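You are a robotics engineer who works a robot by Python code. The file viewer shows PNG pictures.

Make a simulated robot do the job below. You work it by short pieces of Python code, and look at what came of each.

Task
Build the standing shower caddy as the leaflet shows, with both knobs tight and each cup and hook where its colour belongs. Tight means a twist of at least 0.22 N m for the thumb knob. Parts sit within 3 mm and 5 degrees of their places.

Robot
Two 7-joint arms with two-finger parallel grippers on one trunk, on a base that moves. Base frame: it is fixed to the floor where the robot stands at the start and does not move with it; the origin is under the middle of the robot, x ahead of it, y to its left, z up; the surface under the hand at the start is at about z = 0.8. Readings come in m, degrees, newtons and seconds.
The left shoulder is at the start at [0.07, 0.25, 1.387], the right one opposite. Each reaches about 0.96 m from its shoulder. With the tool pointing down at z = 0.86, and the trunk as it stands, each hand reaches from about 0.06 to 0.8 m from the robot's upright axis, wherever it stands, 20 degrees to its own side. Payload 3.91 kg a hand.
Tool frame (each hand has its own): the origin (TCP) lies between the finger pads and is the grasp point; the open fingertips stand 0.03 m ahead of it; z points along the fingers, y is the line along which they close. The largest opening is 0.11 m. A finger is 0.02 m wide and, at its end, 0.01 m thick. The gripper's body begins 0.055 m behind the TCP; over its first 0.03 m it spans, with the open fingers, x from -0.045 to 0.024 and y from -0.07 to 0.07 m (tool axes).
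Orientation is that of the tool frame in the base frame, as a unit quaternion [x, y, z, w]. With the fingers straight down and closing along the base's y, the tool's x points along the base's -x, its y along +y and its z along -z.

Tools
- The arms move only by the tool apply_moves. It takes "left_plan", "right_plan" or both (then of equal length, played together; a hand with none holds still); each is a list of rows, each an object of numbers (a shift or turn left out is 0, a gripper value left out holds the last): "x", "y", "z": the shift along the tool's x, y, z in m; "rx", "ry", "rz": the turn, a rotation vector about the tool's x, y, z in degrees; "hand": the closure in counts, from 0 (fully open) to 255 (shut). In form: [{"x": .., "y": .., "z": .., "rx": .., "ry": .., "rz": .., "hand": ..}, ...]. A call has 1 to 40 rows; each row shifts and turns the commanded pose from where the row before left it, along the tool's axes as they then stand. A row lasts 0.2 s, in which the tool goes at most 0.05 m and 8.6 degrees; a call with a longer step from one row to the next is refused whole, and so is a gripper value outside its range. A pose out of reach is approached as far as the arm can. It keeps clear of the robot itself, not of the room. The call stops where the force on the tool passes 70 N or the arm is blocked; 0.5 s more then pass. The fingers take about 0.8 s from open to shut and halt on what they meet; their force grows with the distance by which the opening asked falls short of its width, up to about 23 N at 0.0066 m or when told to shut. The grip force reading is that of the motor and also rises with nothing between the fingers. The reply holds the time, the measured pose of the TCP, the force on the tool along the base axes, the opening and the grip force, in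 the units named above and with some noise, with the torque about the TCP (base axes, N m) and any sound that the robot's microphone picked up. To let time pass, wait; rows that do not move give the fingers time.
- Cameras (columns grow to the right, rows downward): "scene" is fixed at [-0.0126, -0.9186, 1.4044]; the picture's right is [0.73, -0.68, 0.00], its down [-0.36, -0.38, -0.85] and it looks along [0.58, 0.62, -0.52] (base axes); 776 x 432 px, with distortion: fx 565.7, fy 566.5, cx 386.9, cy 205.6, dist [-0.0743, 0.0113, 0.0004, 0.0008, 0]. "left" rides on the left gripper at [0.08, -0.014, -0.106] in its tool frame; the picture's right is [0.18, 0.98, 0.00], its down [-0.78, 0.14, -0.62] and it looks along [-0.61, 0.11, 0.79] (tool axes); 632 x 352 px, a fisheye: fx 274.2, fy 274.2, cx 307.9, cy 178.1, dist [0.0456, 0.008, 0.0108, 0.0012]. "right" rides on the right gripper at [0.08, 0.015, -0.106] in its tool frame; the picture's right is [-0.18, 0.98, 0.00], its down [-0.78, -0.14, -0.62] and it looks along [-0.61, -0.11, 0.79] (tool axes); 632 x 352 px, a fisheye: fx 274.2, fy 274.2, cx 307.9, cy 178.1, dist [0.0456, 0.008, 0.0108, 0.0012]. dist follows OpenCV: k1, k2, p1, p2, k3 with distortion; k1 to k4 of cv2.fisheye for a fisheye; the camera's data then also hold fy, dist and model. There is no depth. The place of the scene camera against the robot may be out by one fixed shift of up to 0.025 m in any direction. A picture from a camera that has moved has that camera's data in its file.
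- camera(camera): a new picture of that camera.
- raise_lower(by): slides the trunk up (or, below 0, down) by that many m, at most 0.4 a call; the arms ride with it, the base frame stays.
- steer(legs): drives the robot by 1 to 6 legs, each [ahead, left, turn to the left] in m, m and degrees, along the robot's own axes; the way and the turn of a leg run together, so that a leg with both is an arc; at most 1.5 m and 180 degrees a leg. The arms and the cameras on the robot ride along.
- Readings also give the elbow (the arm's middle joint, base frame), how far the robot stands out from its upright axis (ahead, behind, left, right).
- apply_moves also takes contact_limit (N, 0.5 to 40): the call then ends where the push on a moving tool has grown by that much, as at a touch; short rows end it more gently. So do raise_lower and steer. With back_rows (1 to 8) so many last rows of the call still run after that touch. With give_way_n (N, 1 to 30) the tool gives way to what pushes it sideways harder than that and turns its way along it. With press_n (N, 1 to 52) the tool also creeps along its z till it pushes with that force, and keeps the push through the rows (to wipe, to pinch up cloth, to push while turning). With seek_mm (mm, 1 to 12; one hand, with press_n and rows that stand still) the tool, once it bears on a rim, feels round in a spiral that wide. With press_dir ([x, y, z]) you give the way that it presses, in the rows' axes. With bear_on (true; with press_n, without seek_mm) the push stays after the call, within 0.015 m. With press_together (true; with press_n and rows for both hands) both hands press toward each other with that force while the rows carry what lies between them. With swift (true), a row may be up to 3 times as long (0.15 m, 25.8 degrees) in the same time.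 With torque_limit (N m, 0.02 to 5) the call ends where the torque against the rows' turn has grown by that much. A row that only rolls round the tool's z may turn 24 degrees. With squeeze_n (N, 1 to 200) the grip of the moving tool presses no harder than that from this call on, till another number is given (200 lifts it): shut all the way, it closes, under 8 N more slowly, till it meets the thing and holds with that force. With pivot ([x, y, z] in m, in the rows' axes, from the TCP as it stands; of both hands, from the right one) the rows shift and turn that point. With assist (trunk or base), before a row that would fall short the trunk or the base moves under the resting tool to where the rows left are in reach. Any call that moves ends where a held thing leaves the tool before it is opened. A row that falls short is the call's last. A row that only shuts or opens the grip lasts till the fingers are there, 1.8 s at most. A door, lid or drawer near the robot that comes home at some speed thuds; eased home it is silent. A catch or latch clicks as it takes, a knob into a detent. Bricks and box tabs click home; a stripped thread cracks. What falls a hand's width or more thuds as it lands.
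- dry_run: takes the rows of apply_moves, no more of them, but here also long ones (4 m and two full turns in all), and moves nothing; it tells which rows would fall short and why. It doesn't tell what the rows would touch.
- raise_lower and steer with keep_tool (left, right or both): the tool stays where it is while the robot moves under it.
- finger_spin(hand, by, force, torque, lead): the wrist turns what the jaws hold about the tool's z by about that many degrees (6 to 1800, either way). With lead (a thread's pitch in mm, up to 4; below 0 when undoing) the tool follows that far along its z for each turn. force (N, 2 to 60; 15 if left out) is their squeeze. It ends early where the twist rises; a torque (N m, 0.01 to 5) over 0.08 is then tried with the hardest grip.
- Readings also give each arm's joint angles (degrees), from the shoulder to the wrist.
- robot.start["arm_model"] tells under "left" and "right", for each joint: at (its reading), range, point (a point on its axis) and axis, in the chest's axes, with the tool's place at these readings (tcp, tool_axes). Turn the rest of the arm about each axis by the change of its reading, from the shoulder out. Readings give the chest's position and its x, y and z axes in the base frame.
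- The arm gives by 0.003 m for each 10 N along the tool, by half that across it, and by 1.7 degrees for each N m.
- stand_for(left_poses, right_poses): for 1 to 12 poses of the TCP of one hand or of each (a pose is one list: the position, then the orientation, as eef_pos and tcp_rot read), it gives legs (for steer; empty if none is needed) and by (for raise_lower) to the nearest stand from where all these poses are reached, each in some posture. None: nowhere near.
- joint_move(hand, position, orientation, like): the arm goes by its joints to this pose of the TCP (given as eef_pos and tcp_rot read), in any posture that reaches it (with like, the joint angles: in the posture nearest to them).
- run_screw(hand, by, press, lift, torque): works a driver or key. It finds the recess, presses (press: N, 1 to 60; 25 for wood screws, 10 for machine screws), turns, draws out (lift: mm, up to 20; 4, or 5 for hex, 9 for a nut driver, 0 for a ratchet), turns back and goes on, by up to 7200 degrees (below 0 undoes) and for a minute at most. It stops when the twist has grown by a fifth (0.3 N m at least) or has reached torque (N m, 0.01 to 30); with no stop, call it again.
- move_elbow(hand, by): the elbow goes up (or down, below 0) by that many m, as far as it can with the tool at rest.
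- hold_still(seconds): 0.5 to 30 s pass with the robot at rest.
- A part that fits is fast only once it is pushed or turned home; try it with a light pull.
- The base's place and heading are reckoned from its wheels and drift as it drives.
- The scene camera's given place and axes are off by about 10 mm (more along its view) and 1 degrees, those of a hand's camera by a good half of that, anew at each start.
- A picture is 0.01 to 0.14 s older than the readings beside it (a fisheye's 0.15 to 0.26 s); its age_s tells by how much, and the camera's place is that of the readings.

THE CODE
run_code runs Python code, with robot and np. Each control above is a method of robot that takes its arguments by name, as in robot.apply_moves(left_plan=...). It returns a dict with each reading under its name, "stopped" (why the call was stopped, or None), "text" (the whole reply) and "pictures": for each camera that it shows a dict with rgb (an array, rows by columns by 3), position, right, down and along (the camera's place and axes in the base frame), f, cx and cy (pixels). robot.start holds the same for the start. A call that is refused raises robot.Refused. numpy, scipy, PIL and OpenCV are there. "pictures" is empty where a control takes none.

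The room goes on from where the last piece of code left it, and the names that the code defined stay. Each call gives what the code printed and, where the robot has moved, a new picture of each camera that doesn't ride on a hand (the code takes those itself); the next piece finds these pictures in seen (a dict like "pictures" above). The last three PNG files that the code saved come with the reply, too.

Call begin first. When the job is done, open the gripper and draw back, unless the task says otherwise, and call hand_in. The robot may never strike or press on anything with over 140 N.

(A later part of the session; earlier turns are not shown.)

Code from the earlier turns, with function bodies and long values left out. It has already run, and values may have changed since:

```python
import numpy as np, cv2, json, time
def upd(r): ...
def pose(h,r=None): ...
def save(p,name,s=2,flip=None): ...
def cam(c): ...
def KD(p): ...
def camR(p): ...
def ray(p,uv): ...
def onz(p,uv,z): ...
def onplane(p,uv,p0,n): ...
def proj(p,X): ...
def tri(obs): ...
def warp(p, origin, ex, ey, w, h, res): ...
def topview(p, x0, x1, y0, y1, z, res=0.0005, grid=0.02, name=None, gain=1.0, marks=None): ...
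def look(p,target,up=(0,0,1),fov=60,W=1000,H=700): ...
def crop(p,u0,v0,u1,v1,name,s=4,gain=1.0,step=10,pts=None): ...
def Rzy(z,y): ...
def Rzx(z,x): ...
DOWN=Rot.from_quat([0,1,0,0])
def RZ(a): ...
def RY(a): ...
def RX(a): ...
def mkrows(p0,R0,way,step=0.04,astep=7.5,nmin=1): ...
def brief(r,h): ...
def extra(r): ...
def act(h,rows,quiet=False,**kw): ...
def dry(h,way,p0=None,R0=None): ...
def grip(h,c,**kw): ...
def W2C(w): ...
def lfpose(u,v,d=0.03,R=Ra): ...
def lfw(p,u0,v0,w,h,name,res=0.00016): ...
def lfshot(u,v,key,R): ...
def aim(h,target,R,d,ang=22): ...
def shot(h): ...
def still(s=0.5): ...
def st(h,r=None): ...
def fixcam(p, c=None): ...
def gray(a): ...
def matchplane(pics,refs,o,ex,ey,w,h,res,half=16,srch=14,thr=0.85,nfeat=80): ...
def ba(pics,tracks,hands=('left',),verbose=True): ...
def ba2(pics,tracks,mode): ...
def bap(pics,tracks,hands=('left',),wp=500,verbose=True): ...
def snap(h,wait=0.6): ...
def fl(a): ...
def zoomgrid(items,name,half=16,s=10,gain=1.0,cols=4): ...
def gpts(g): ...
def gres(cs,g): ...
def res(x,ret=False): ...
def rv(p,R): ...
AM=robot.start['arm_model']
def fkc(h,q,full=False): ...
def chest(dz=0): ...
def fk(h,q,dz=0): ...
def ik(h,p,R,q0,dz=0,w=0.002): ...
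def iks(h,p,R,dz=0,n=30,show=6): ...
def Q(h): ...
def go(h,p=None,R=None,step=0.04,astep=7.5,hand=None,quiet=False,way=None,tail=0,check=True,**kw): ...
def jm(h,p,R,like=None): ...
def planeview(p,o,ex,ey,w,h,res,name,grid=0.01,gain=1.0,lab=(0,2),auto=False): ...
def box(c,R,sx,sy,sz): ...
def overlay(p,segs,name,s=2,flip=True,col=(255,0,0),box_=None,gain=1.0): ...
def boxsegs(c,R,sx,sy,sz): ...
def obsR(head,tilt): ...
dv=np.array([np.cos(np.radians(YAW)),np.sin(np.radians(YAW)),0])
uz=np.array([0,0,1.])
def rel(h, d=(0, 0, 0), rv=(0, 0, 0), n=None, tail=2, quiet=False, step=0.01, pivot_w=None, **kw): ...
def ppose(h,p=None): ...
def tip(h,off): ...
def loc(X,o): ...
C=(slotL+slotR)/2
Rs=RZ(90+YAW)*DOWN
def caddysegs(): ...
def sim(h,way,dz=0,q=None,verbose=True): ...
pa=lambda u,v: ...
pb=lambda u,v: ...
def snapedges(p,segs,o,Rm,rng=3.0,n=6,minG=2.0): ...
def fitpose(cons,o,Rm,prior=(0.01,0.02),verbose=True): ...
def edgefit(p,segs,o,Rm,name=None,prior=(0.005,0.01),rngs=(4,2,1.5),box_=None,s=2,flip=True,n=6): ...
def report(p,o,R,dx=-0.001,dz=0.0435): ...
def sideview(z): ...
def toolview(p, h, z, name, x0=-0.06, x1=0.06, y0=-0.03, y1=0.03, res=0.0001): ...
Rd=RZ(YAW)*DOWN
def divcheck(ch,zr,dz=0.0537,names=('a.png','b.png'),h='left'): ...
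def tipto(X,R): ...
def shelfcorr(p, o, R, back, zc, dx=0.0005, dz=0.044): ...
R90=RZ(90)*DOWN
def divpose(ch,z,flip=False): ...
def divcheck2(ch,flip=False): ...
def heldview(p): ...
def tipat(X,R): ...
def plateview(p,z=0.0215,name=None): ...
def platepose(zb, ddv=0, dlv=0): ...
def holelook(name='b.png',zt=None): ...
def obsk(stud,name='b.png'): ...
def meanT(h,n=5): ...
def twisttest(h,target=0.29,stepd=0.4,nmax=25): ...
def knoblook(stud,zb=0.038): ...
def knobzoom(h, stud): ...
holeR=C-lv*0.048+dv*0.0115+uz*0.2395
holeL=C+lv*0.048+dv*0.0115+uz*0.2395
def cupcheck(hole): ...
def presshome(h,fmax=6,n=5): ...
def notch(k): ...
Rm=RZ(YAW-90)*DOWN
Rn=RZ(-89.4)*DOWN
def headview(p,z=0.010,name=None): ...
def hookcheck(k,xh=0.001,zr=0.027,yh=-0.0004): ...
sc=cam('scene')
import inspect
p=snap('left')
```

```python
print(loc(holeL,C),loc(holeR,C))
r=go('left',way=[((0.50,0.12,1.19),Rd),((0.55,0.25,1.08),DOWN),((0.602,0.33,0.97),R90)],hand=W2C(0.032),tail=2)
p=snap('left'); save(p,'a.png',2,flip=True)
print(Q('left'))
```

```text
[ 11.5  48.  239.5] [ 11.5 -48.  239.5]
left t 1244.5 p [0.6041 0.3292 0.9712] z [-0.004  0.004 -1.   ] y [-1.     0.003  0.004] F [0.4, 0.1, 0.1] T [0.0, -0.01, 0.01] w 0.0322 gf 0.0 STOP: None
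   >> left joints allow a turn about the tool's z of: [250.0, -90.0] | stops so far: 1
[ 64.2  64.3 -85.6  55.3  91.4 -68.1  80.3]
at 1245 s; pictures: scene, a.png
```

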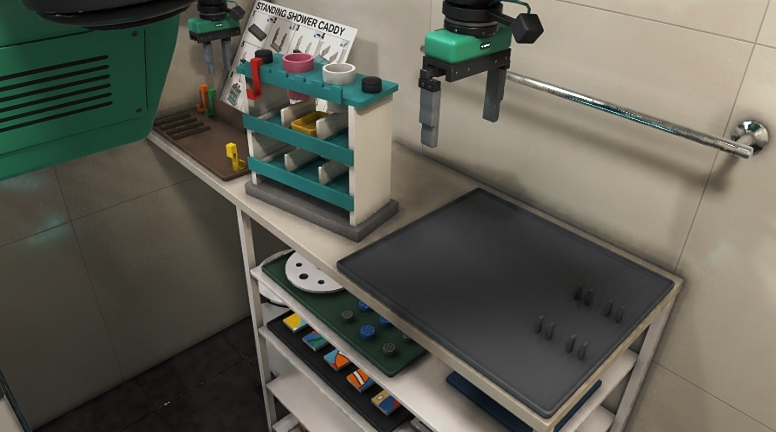

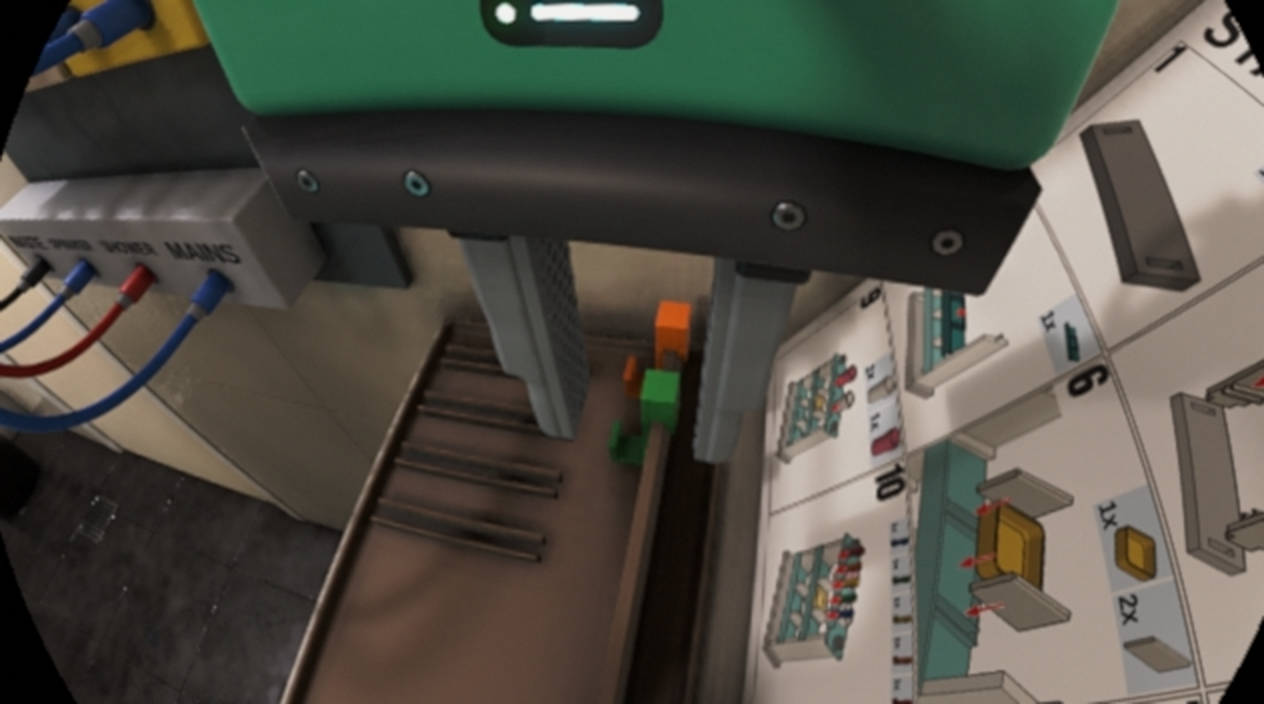

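```python
R90t=RZ(0.6)*R90
dry('left',[((0.601,0.385,0.925),R90t),((0.601,0.385,0.891),R90t)])
r=go('left',(0.601,0.385,0.925),R90t,step=0.02,tail=2,contact_limit=4)
p=snap('left'); save(p,'a.png',2,flip=True); tp,tR=ppose('left',p); print(tp,Q('left'))
_=headview(p,tp[2]-0.8807,'b.png')
```

```text
every row is in reach
left t 1248.6 p [0.6003 0.3846 0.9256] z [ 0.  0. -1.] y [-1.    -0.011  0.   ] F [-0.1, 0.6, -0.2] T [0.0, -0.02, -0.01] w 0.0322 gf 0.0 STOP: None
   >> left joints allow a turn about the tool's z of: [230.0, -110.0] | stops so far: 1
[0.6011 0.3855 0.9245] [ 59.6  56.1 -82.1  32.7  96.2 -66.2  65. ]
at 1249 s; pictures: scene, a.png, b.png
```

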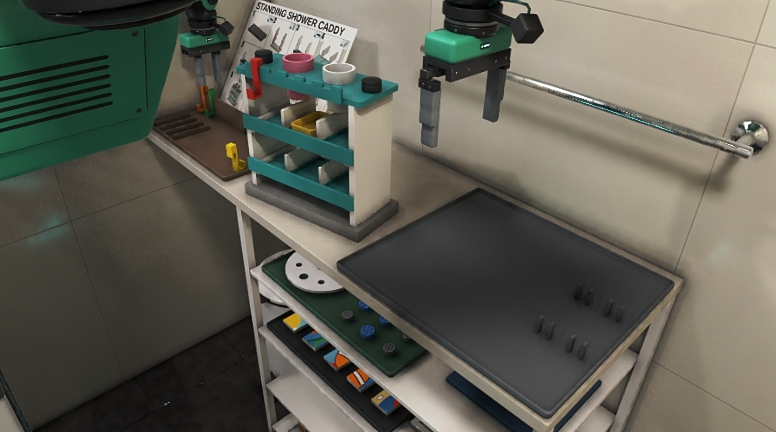

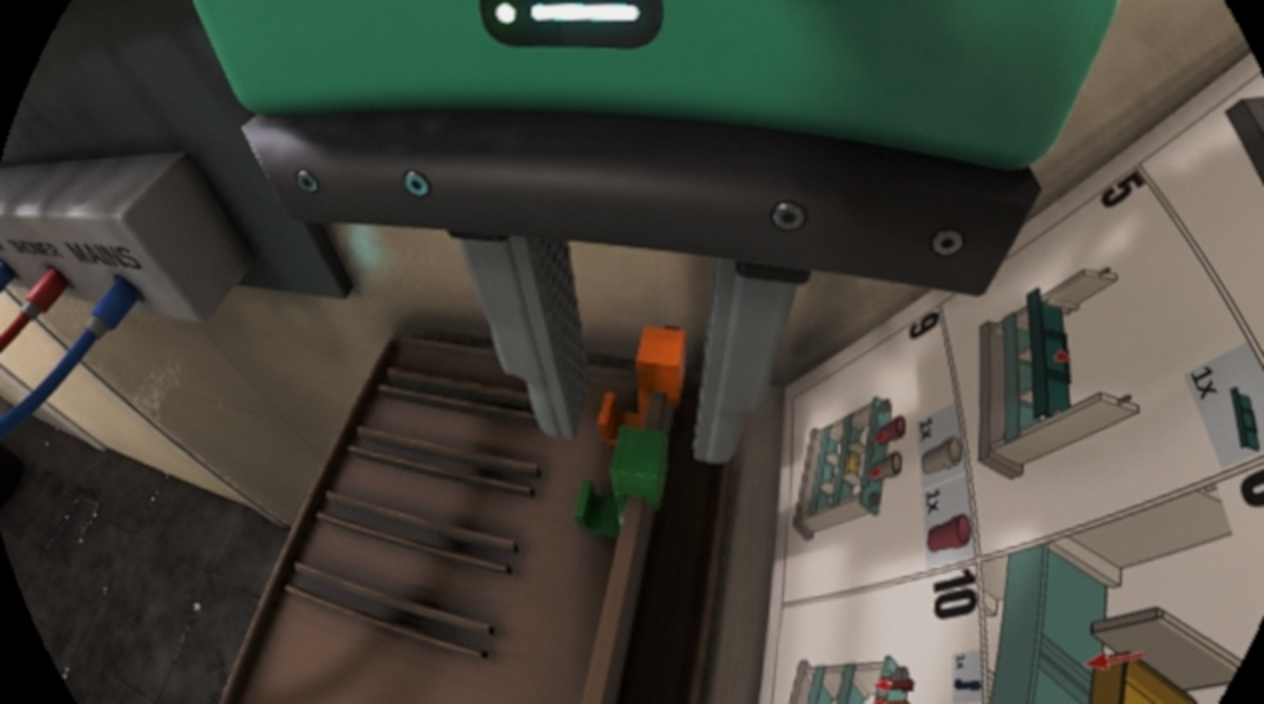

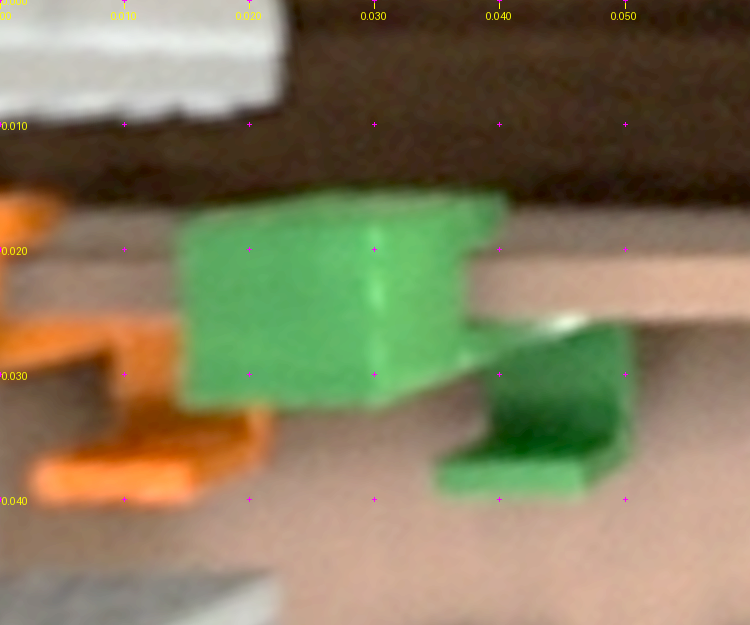

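```python
r=go('left',(0.601,0.3835,0.8907),R90t,step=0.01,tail=2,contact_limit=4)
if r['stopped'] is None:
    r=grip('left',255); brief(r,'left')
    p=snap('left'); save(p,'a.png',2,flip=True)
    r=rel('left',(0,0,0.003))
    r=rel('left',(0.001,-0.095,0),contact_limit=4)
    p=snap('left'); save(p,'b.png',2,flip=True)
```

```text
left t 1252.0 p [0.6004 0.3844 0.8904] z [ 0.001  0.001 -1.   ] y [-1.    -0.011 -0.001] F [0.1, -0.1, 0.3] T [-0.01, 0.02, 0.01] w 0.0322 gf 0.0 STOP: None
   >> left joints allow a turn about the tool's z of: [230.0, -110.0] | stops so far: 1
left t 1253.0 p [0.6015 0.3848 0.8897] z [ 0.  0. -1.] y [-1.    -0.011  0.   ] F [-0.9, -0.4, 0.1] T [0.02, 0.03, 0.01] w 0.0144 gf 23.4 STOP: None
   >> left joints allow a turn about the tool's z of: [230.0, -110.0] | stops so far: 1
left t 1253.0 p [0.6015 0.3848 0.8897] z [ 0.  0. -1.] y [-1.    -0.011  0.   ] F [-0.9, -0.4, 0.1] T [0.02, 0.03, 0.01] w 0.0144 gf 23.4 STOP: None
left t 1254.3 p [0.6004 0.3845 0.8926] z [ 0.  0. -1.] y [-1.    -0.011  0.   ] F [0.1, -0.1, 0.2] T [0.03, 0.01, -0.01] w 0.0144 gf 23.0 STOP: None
   >> left joints allow a turn about the tool's z of: [230.0, -110.0] | stops so far: 1
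left t 1259.3 p [0.6022 0.2893 0.8927] z [ 0.  0. -1.] y [-1.    -0.011  0.   ] F [-0.5, 0.0, 0.2] T [0.02, 0.02, -0.01] w 0.0144 gf 22.9 STOP: None
   >> left joints allow a turn about the tool's z of: [250.0, -90.0] | stops so far: 1
at 1260 s; pictures: scene, a.png, b.png
```

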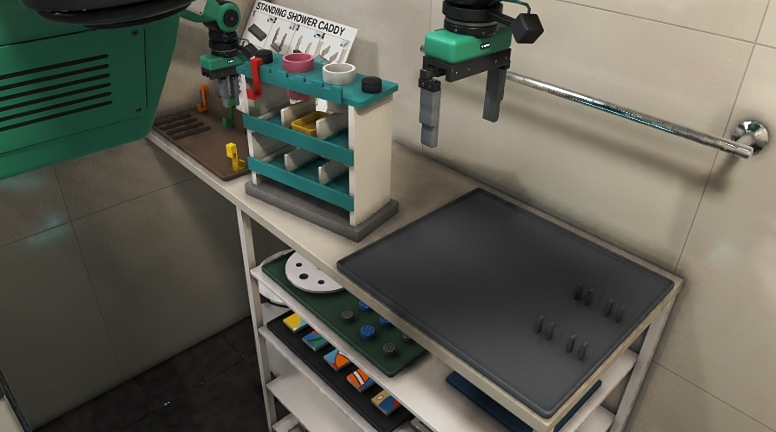

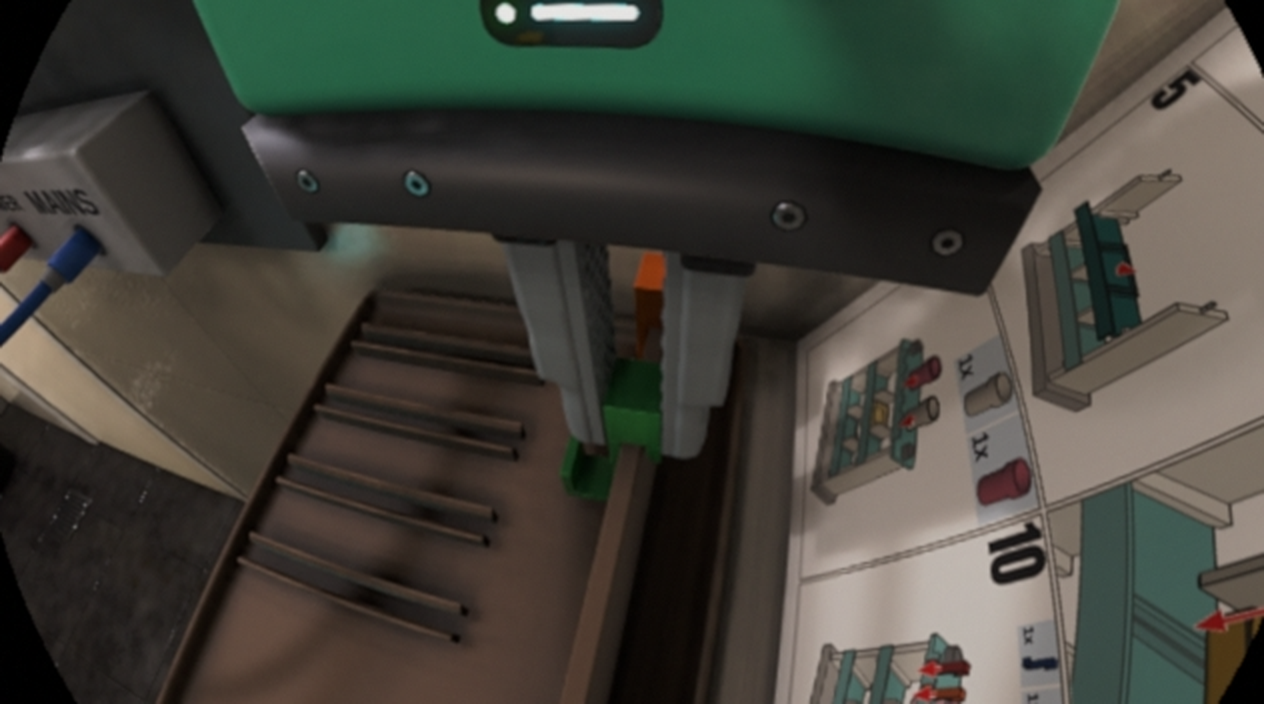

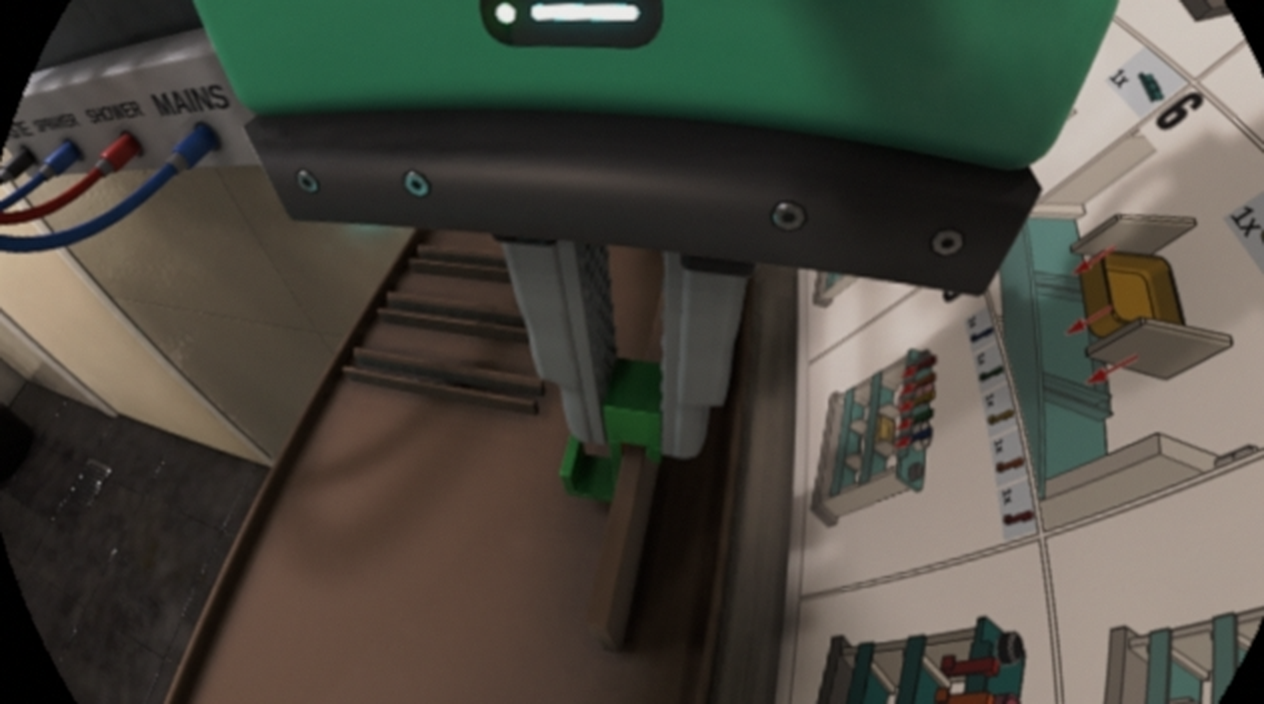

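```python
r=rel('left',(0.0003,-0.028,0),contact_limit=4)
r=rel('left',(0,0,-0.002),contact_limit=3)
r=grip('left',W2C(0.032))
r=rel('left',(0,0,0.04))
p=snap('left'); save(p,'a.png',2,flip=True)
Rt=RX(20)*R90t
print(Rt.as_matrix().T.round(2))
top=np.array([0.6007,0.425,0.8807])
zt=Rt.apply([0,0,1])
tcp=top+np.array([0,0,-0.010])-zt*0.020   # pad zone on head
print(tcp)
sim('left',[((0.601,0.38,0.935),Rt),(tcp+np.array([0,0,0.035]),Rt),(tcp,Rt)])
dry('left',[((0.601,0.38,0.935),Rt),(tcp+np.array([0,0,0.035]),Rt),(tcp,Rt)])
for off in [(-0.045,0,-0.055),(-0.045,0,-0.085),(-0.052,0,-0.19),(-0.01,0,0.03),(0.01,0,0.03)]: print(off,(tcp+Rt.apply(off)).round(3))
```

```text
left t 1261.6 p [0.6023 0.2616 0.8941] z [ 0.  0. -1.] y [-1.    -0.011  0.   ] F [0.0, 0.0, -0.9] T [-0.03, 0.0, 0.03] w 0.0144 gf 22.5 STOP: None
   >> left joints allow a turn about the tool's z of: [260.0, -80.0] | stops so far: 1
left t 1262.4 p [0.6042 0.2623 0.892 ] z [ 0.  0. -1.] y [-1.    -0.011  0.   ] F [0.2, -0.1, -0.4] T [-0.01, 0.0, 0.01] w 0.0144 gf 22.9 STOP: None
   >> left joints allow a turn about the tool's z of: [260.0, -80.0] | stops so far: 1
left t 1263.4 p [0.604  0.2619 0.8924] z [ 0.  0. -1.] y [-1.    -0.011  0.   ] F [0.9, 0.3, 0.1] T [-0.02, 0.0, 0.02] w 0.0327 gf 0.0 STOP: None
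   >> left joints allow a turn about the tool's z of: [260.0, -80.0] | stops so far: 1
left t 1264.9 p [0.6032 0.2616 0.9312] z [ 0.  0. -1.] y [-1.    -0.011  0.   ] F [0.3, 0.6, 0.1] T [0.01, 0.04, 0.02] w 0.0327 gf 0.0 STOP: None
   >> left joints allow a turn about the tool's z of: [260.0, -80.0] | stops so far: 1
[[ 0.01 -0.94 -0.34]
 [-1.   -0.01 -0.  ]
 [-0.    0.34 -0.94]]
[0.6007 0.4182 0.8895]
  q [ 63.  60. -92.  51.  73. -60.  91.] err 0.0 elbow [0.283 0.236 1.286]
  q [ 61.  57. -91.  39.  77. -57.  82.] err 0.0 elbow [0.297 0.222 1.271]
  q [ 58.  52. -90.  31.  80. -54.  78.] err 0.0 elbow [0.313 0.201 1.245]
  max elbow y 0.244
every row is in reach
(-0.045, 0, -0.055) [0.6   0.442 0.957]
(-0.045, 0, -0.085) [0.6   0.431 0.985]
(-0.052, 0, -0.19) [0.6   0.402 1.086]
(-0.01, 0, 0.03) [0.601 0.438 0.865]
(0.01, 0, 0.03) [0.601 0.419 0.858]
at 1266 s; pictures: scene, a.png
```

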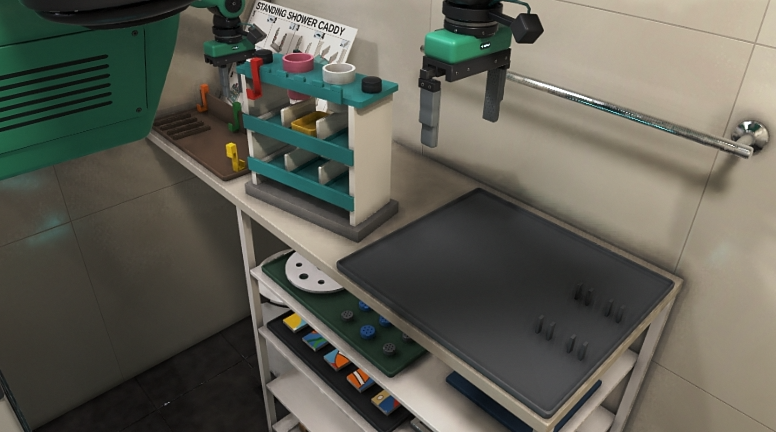

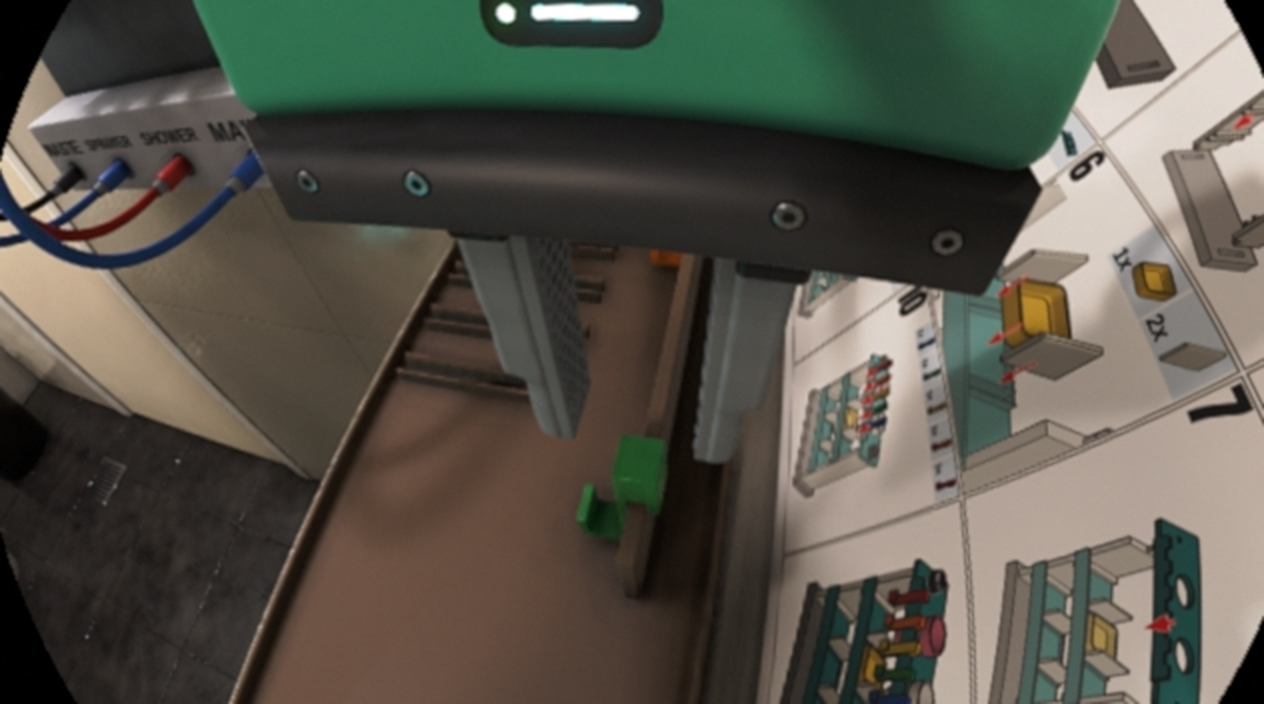

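```python
r=go('left',way=[((0.601,0.36,0.94),Rt)],step=0.03,tail=1)
r=go('left',(0.6007,0.416,0.925),Rt,step=0.02,tail=2,contact_limit=4)
p=snap('left'); save(p,'a.png',2,flip=True); tp,tR=ppose('left',p); print(tp,Q('left'))
planeview(p,(0.57,0.45,0.8807),(1,0,0),(0,-1,0),0.06,0.06,0.00008,'b.png',lab=(0,1),auto=True);
```

```text
left t 1267.0 p [0.6014 0.3627 0.9404] z [-0.002  0.334 -0.942] y [-1.    -0.011 -0.002] F [0.3, 0.1, 0.1] T [-0.04, -0.01, -0.02] w 0.0327 gf 0.0 STOP: None
   >> left joints allow a turn about the tool's z of: [270.0, -80.0] | stops so far: 1
left t 1269.7 p [0.5987 0.4143 0.9249] z [ 0.002  0.349 -0.937] y [-1.    -0.01  -0.006] F [-0.9, 0.6, 0.1] T [-0.01, -0.04, 0.02] w 0.0327 gf 0.1 STOP: None
   >> left joints allow a turn about the tool's z of: [250.0, -90.0] | stops so far: 1
[0.5973 0.4152 0.9248] [ 61.5  59.2 -90.6  43.9  75.3 -57.7  85.2]
at 1270 s; pictures: scene, a.png, b.png
```

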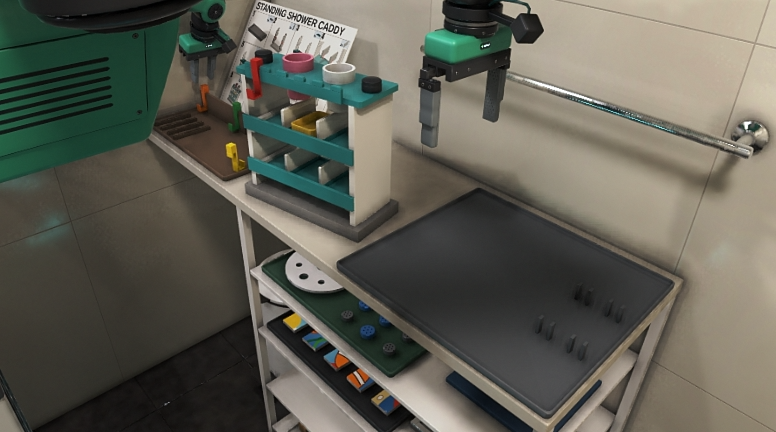

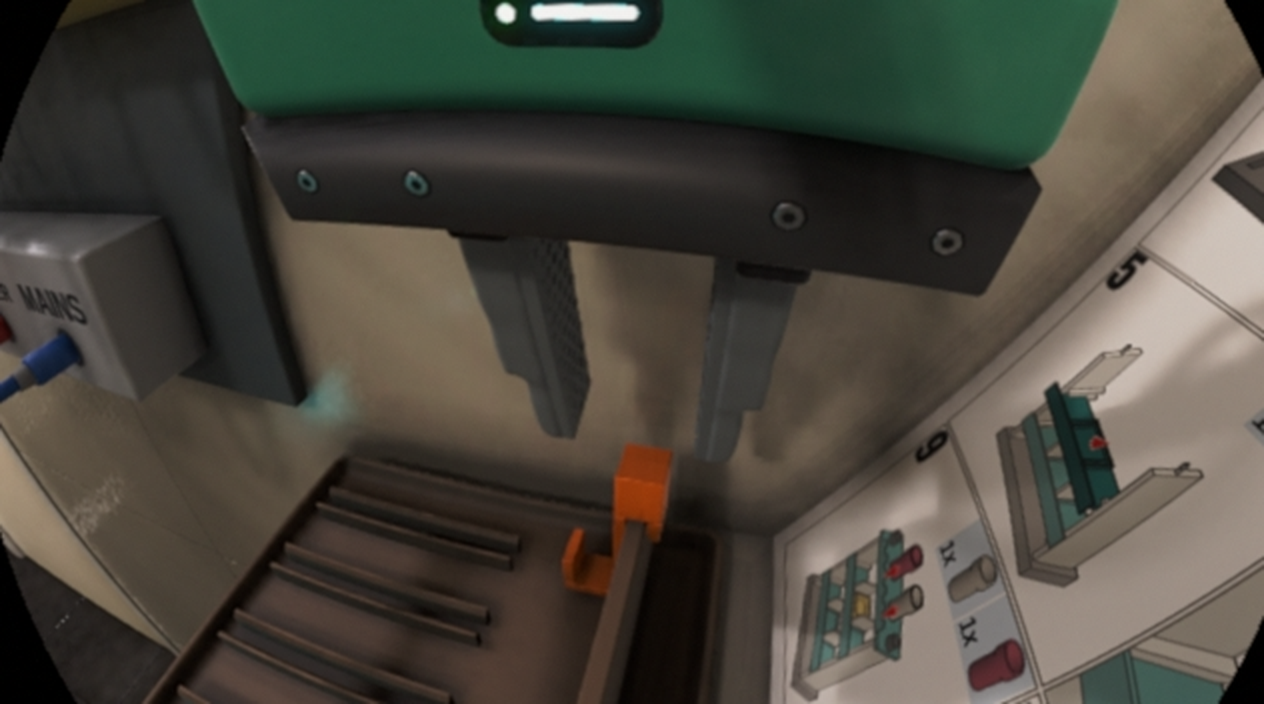

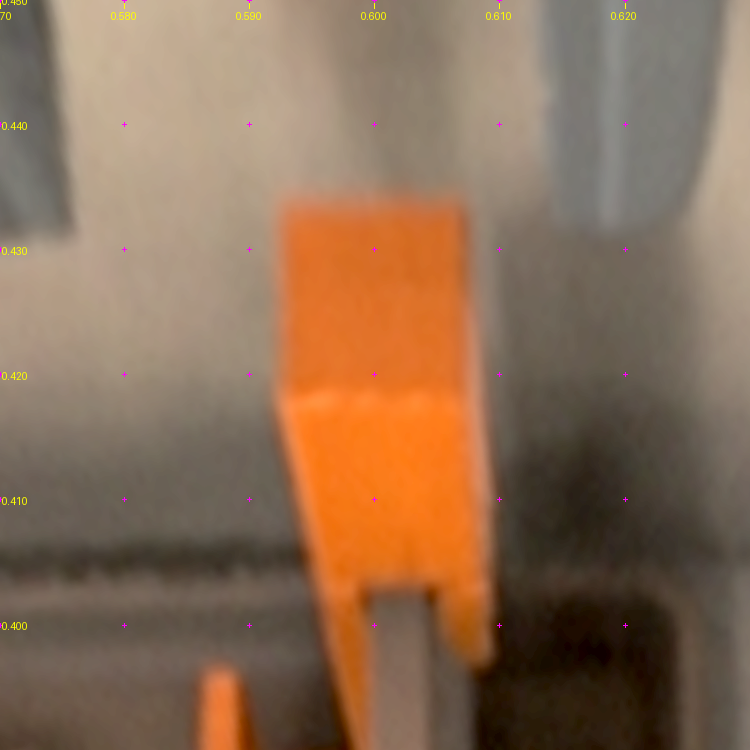

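```python
r=go('left',(0.6003,0.4185,0.8900),Rt,step=0.01,tail=2,contact_limit=4)
if r['stopped'] is None:
    r=grip('left',255)
    p=snap('left'); save(p,'a.png',2,flip=True)
    r=rel('left',(0,0,0.003))
    r=rel('left',(0.0013,-0.124,0),contact_limit=4)
    p=snap('left'); save(p,'b.png',2,flip=True)
```

```text
left t 1272.3 p [0.6008 0.4176 0.8891] z [-0.005  0.341 -0.94 ] y [-1.    -0.008  0.003] F [0.6, 1.0, 0.4] T [0.0, -0.01, -0.01] w 0.0327 gf 0.0 STOP: None
   >> left joints allow a turn about the tool's z of: [250.0, -90.0] | stops so far: 1
left t 1273.3 p [0.6006 0.4174 0.8891] z [-0.001  0.345 -0.938] y [-1.    -0.008 -0.001] F [-1.0, -1.2, 0.2] T [0.02, 0.01, 0.01] w 0.0143 gf 22.9 STOP: None
   >> left joints allow a turn about the tool's z of: [250.0, -90.0] | stops so far: 1
left t 1274.7 p [0.6011 0.4188 0.8933] z [-0.001  0.345 -0.938] y [-1.    -0.008 -0.001] F [-1.4, 0.5, -1.3] T [-0.02, 0.05, 0.04] w 0.0143 gf 23.0 STOP: None
   >> left joints allow a turn about the tool's z of: [250.0, -90.0] | stops so far: 1
left t 1280.3 p [0.6023 0.2934 0.8931] z [-0.001  0.345 -0.938] y [-1.    -0.008 -0.001] F [0.4, 0.1, -0.1] T [-0.01, 0.0, -0.01] w 0.0143 gf 22.6 STOP: None
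   >> left joints allow a turn about the tool's z of: [280.0, -70.0] | stops so far: 1
at 1281 s; pictures: scene, a.png, b.png
```

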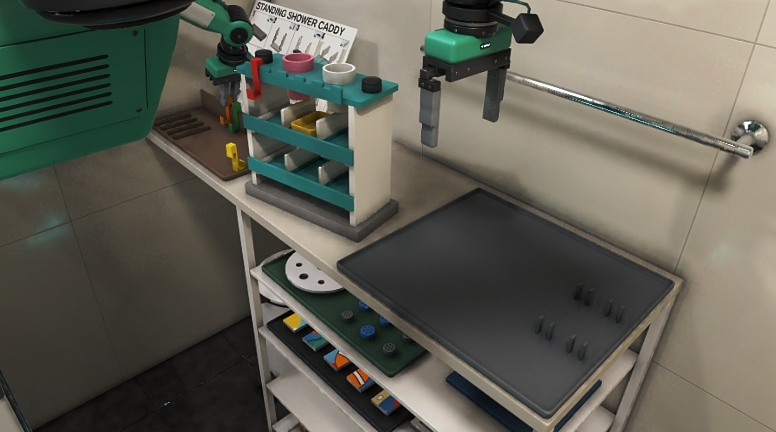

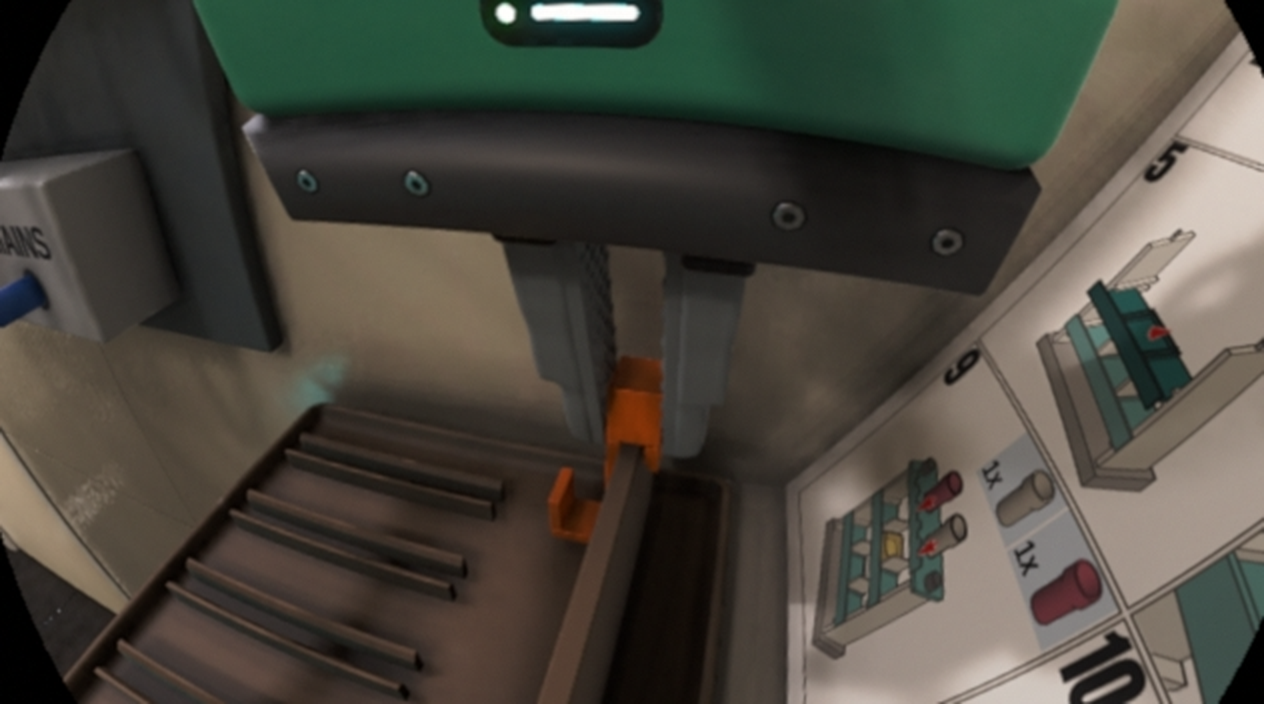

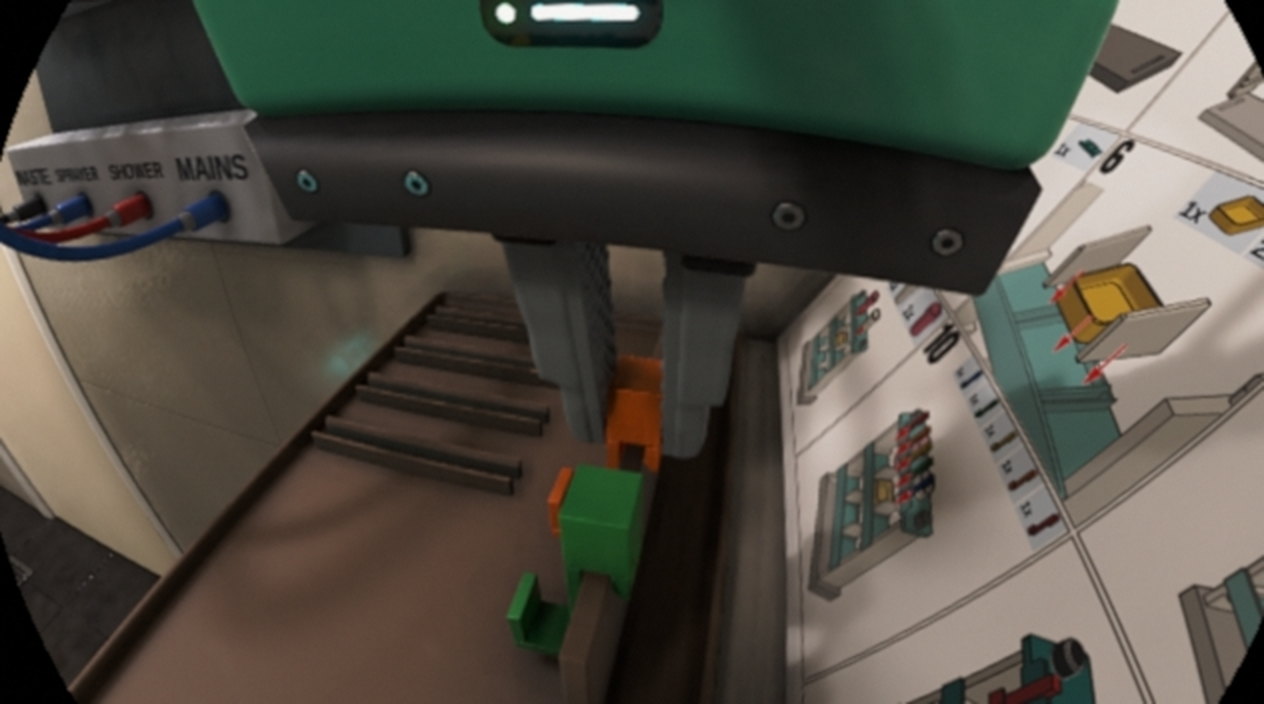

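```python
r=rel('left',(0,0,-0.003),contact_limit=3)
r=grip('left',W2C(0.032))
r=rel('left',(0,0,0.05))
r=go('left',way=[((0.56,0.27,1.0),R90t),((0.56,0.27,1.0),DOWN),((0.56,0.27,1.0),Rn),((0.602,0.301,0.925),Rn)],step=0.03,tail=3)
p=snap('left'); save(p,'a.png',2,flip=True); tp,tR=ppose('left',p); print(tp,Q('left'))
_=headview(p,tp[2]-0.8807,'b.png')
```

```text
left t 1281.7 p [0.6031 0.2916 0.8921] z [-0.001  0.345 -0.938] y [-1.    -0.008 -0.001] F [0.1, -0.1, 0.1] T [0.0, -0.02, 0.02] w 0.0143 gf 23.1 STOP: None
   >> left joints allow a turn about the tool's z of: [280.0, -70.0] | stops so far: 1
left t 1282.7 p [0.6031 0.2917 0.8893] z [-0.002  0.345 -0.939] y [-1.    -0.01  -0.002] F [0.1, 0.6, -0.3] T [0.0, 0.02, 0.0] w 0.0325 gf 0.0 STOP: None
   >> left joints allow a turn about the tool's z of: [280.0, -70.0] | stops so far: 1
left t 1284.3 p [0.6017 0.2932 0.9397] z [-0.002  0.345 -0.939] y [-1.    -0.01  -0.002] F [0.1, -0.1, -0.1] T [-0.02, 0.0, -0.01] w 0.0325 gf 0.0 STOP: None
   >> left joints allow a turn about the tool's z of: [280.0, -70.0] | stops so far: 1
left t 1291.6 p [0.6026 0.3001 0.9243] z [ 0.    -0.003 -1.   ] y [ 1.     0.008 -0.   ] F [-0.5, -0.8, 0.1] T [0.04, 0.0, 0.02] w 0.0325 gf 0.0 STOP: None
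   >> left joints allow a turn about the tool's z of: [70.0, -270.0] | stops so far: 1
[0.6027 0.2992 0.9246] [ 62.4  62.1 -89.5  56.   93.  -62.8 -96.3]
at 1292 s; pictures: scene, a.png, b.png
```

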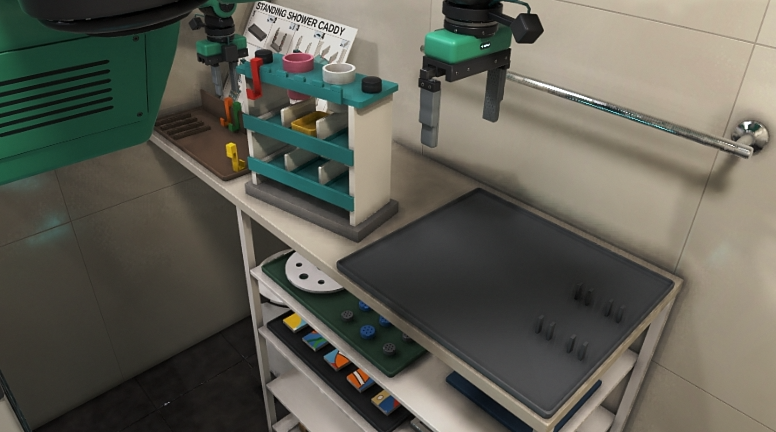

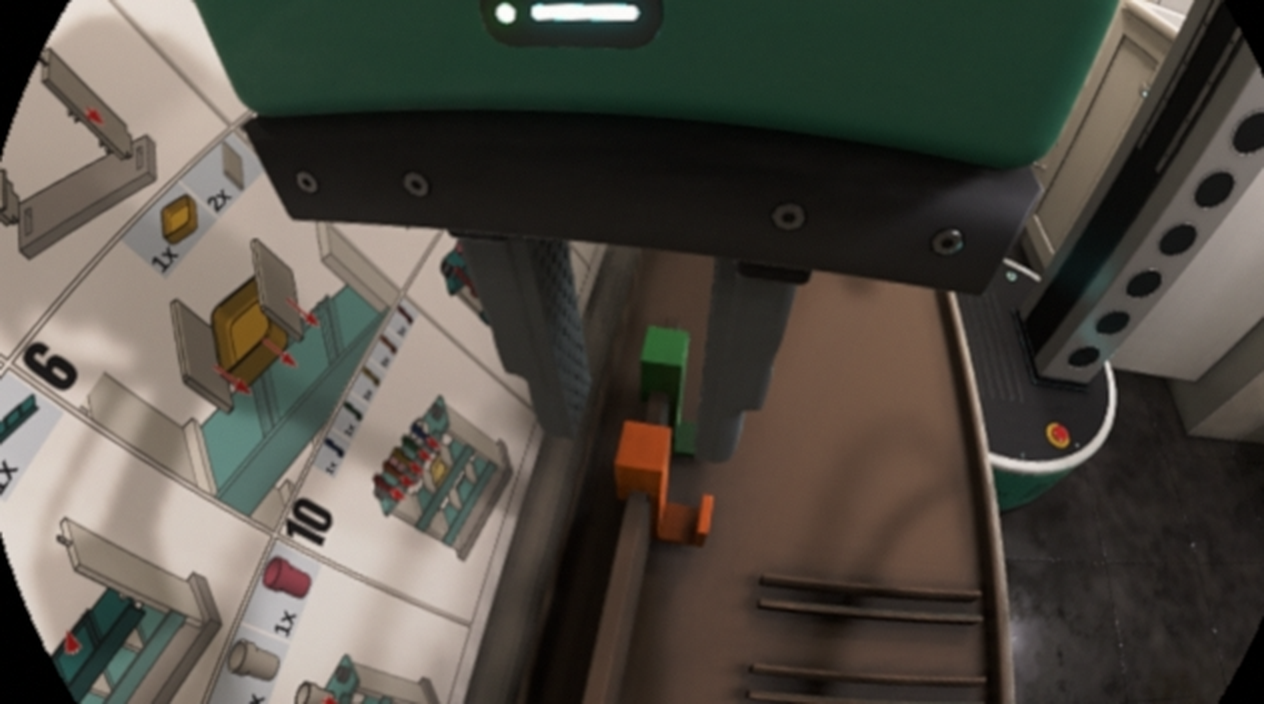

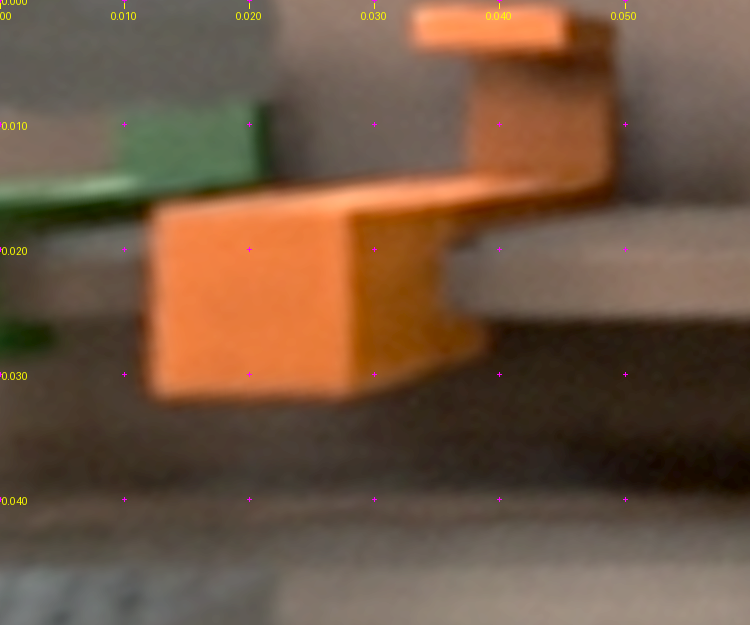

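```python
r=go('left',(0.6023,0.2995,0.8907),Rn,step=0.01,tail=2,contact_limit=4)
if r['stopped'] is None:
    r=grip('left',255)
    r=rel('left',(0,0,0.025),contact_limit=4)
    if r['stopped'] is None:
        r=go('left',(0.585,0.295,0.98),Rn,step=0.02,tail=2)
    p=snap('left'); save(p,'a.png',2,flip=True)
    _=headview(p,0.010,'b.png')
```

```text
left t 1294.1 p [0.6022 0.3    0.8926] z [ 0.    -0.003 -1.   ] y [ 1.     0.008 -0.   ] F [-0.2, 0.3, -0.4] T [0.02, 0.01, -0.01] w 0.0325 gf 0.0 STOP: None
   >> left joints allow a turn about the tool's z of: [70.0, -270.0] | stops so far: 1
left t 1295.1 p [0.6026 0.3003 0.893 ] z [ 0.    -0.003 -1.   ] y [ 1.     0.008 -0.   ] F [-0.7, -0.3, 0.0] T [-0.01, 0.0, 0.04] w 0.0139 gf 22.9 STOP: None
   >> left joints allow a turn about the tool's z of: [70.0, -270.0] | stops so far: 1
left t 1296.7 p [0.6021 0.3    0.9181] z [ 0.    -0.003 -1.   ] y [ 1.     0.008 -0.   ] F [0.5, 0.0, 0.3] T [0.03, 0.04, -0.02] w 0.0139 gf 23.5 STOP: None
   >> left joints allow a turn about the tool's z of: [70.0, -270.0] | stops so far: 1
left t 1298.4 p [0.5836 0.2943 0.98  ] z [ 0.001  0.001 -1.   ] y [1.    0.011 0.001] F [0.1, -0.4, -0.3] T [0.0, -0.02, -0.01] w 0.0139 gf 22.6 STOP: None
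   >> left joints allow a turn about the tool's z of: [80.0, -260.0] | stops so far: 1
at 1299 s; pictures: scene, a.png, b.png
```

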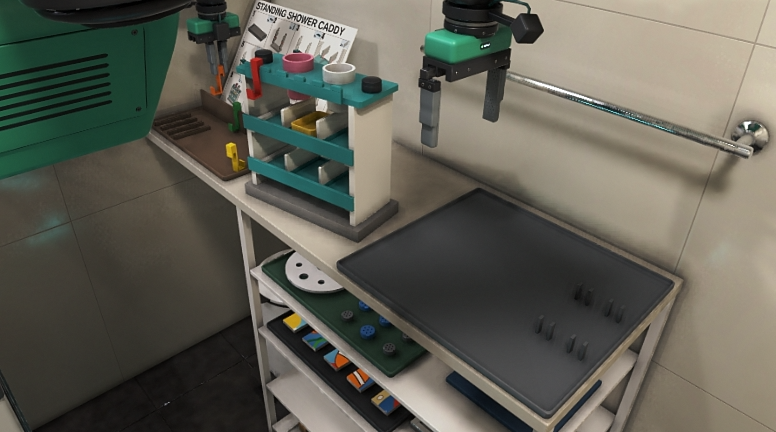

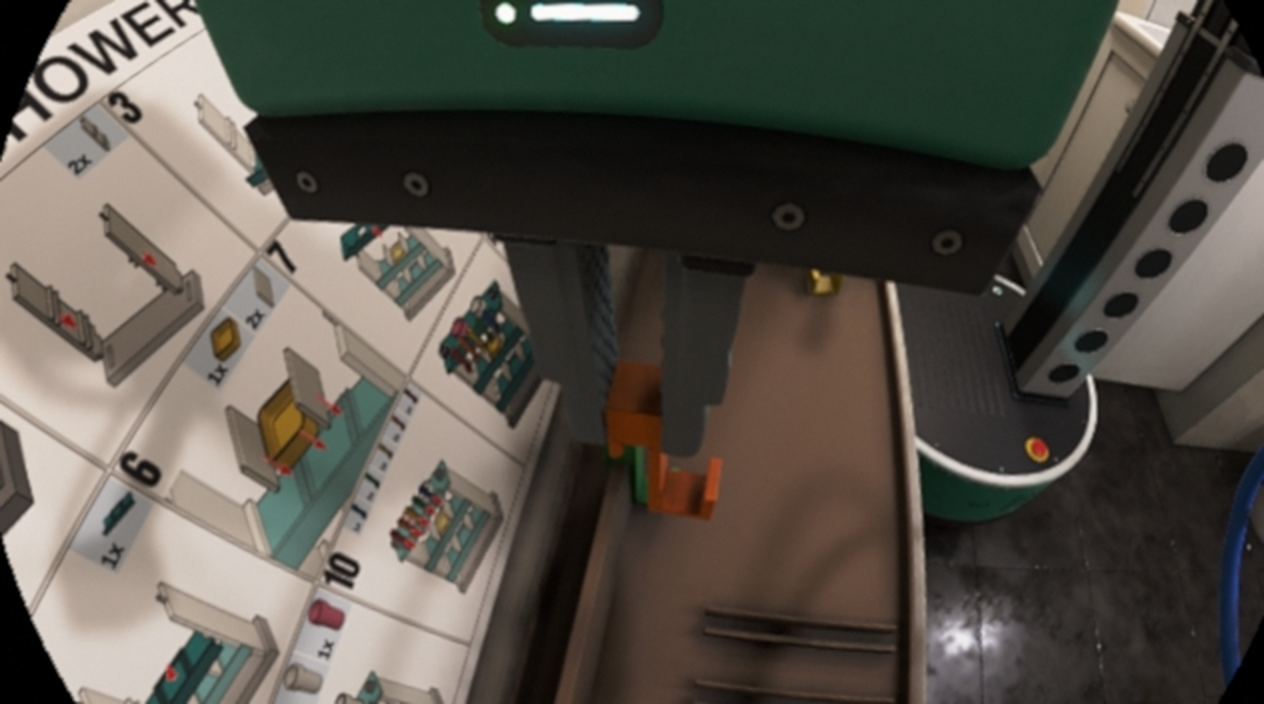

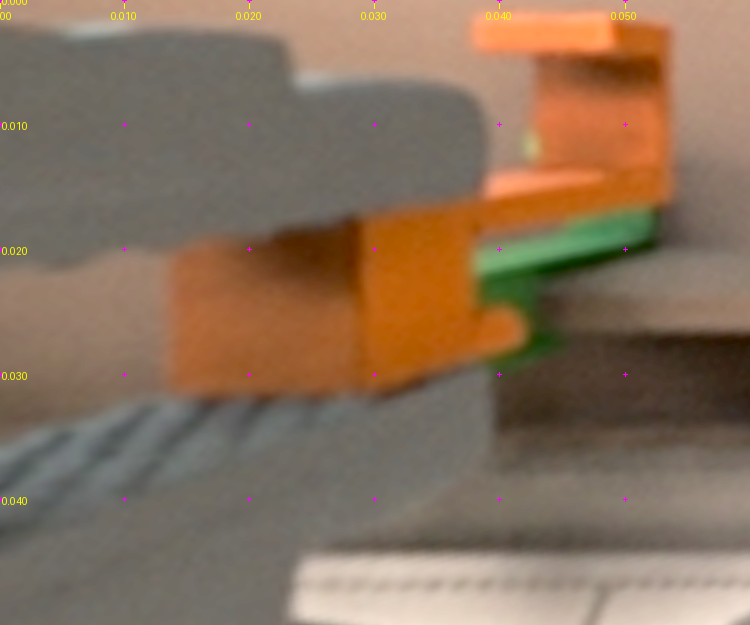

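```python
k=1
r=go('left',way=[((0.50,0.20,1.19),Rn),(notch(k)+uz*0.115-dv*0.01,Rm)],step=0.03,tail=2)
r=go('left',notch(k)+uz*0.055-dv*0.004,Rm,step=0.01,tail=2,contact_limit=3)
p=hookcheck(k,0.0005,0.028)
```

```text
left t 1304.3 p [ 0.4782 -0.111   1.189 ] z [-0.001 -0.002 -1.   ] y [ 0.978  0.209 -0.002] F [-0.3, 0.5, 0.6] T [0.01, 0.01, 0.0] w 0.0139 gf 23.0 STOP: None
   >> left joints allow a turn about the tool's z of: [160.0, -180.0] | stops so far: 1
left t 1307.3 p [ 0.4868 -0.1098  1.1292] z [-0.003 -0.    -1.   ] y [ 0.976  0.219 -0.003] F [-0.3, 0.5, 0.8] T [0.0, -0.02, -0.02] w 0.0139 gf 22.9 STOP: None
   >> left joints allow a turn about the tool's z of: [160.0, -180.0] | stops so far: 1
slot roof rel notch floor [-2.27 -0.6  26.65] rot [-0.02  0.01  0.15]
at 1308 s; pictures: scene, a.png, b.png
```

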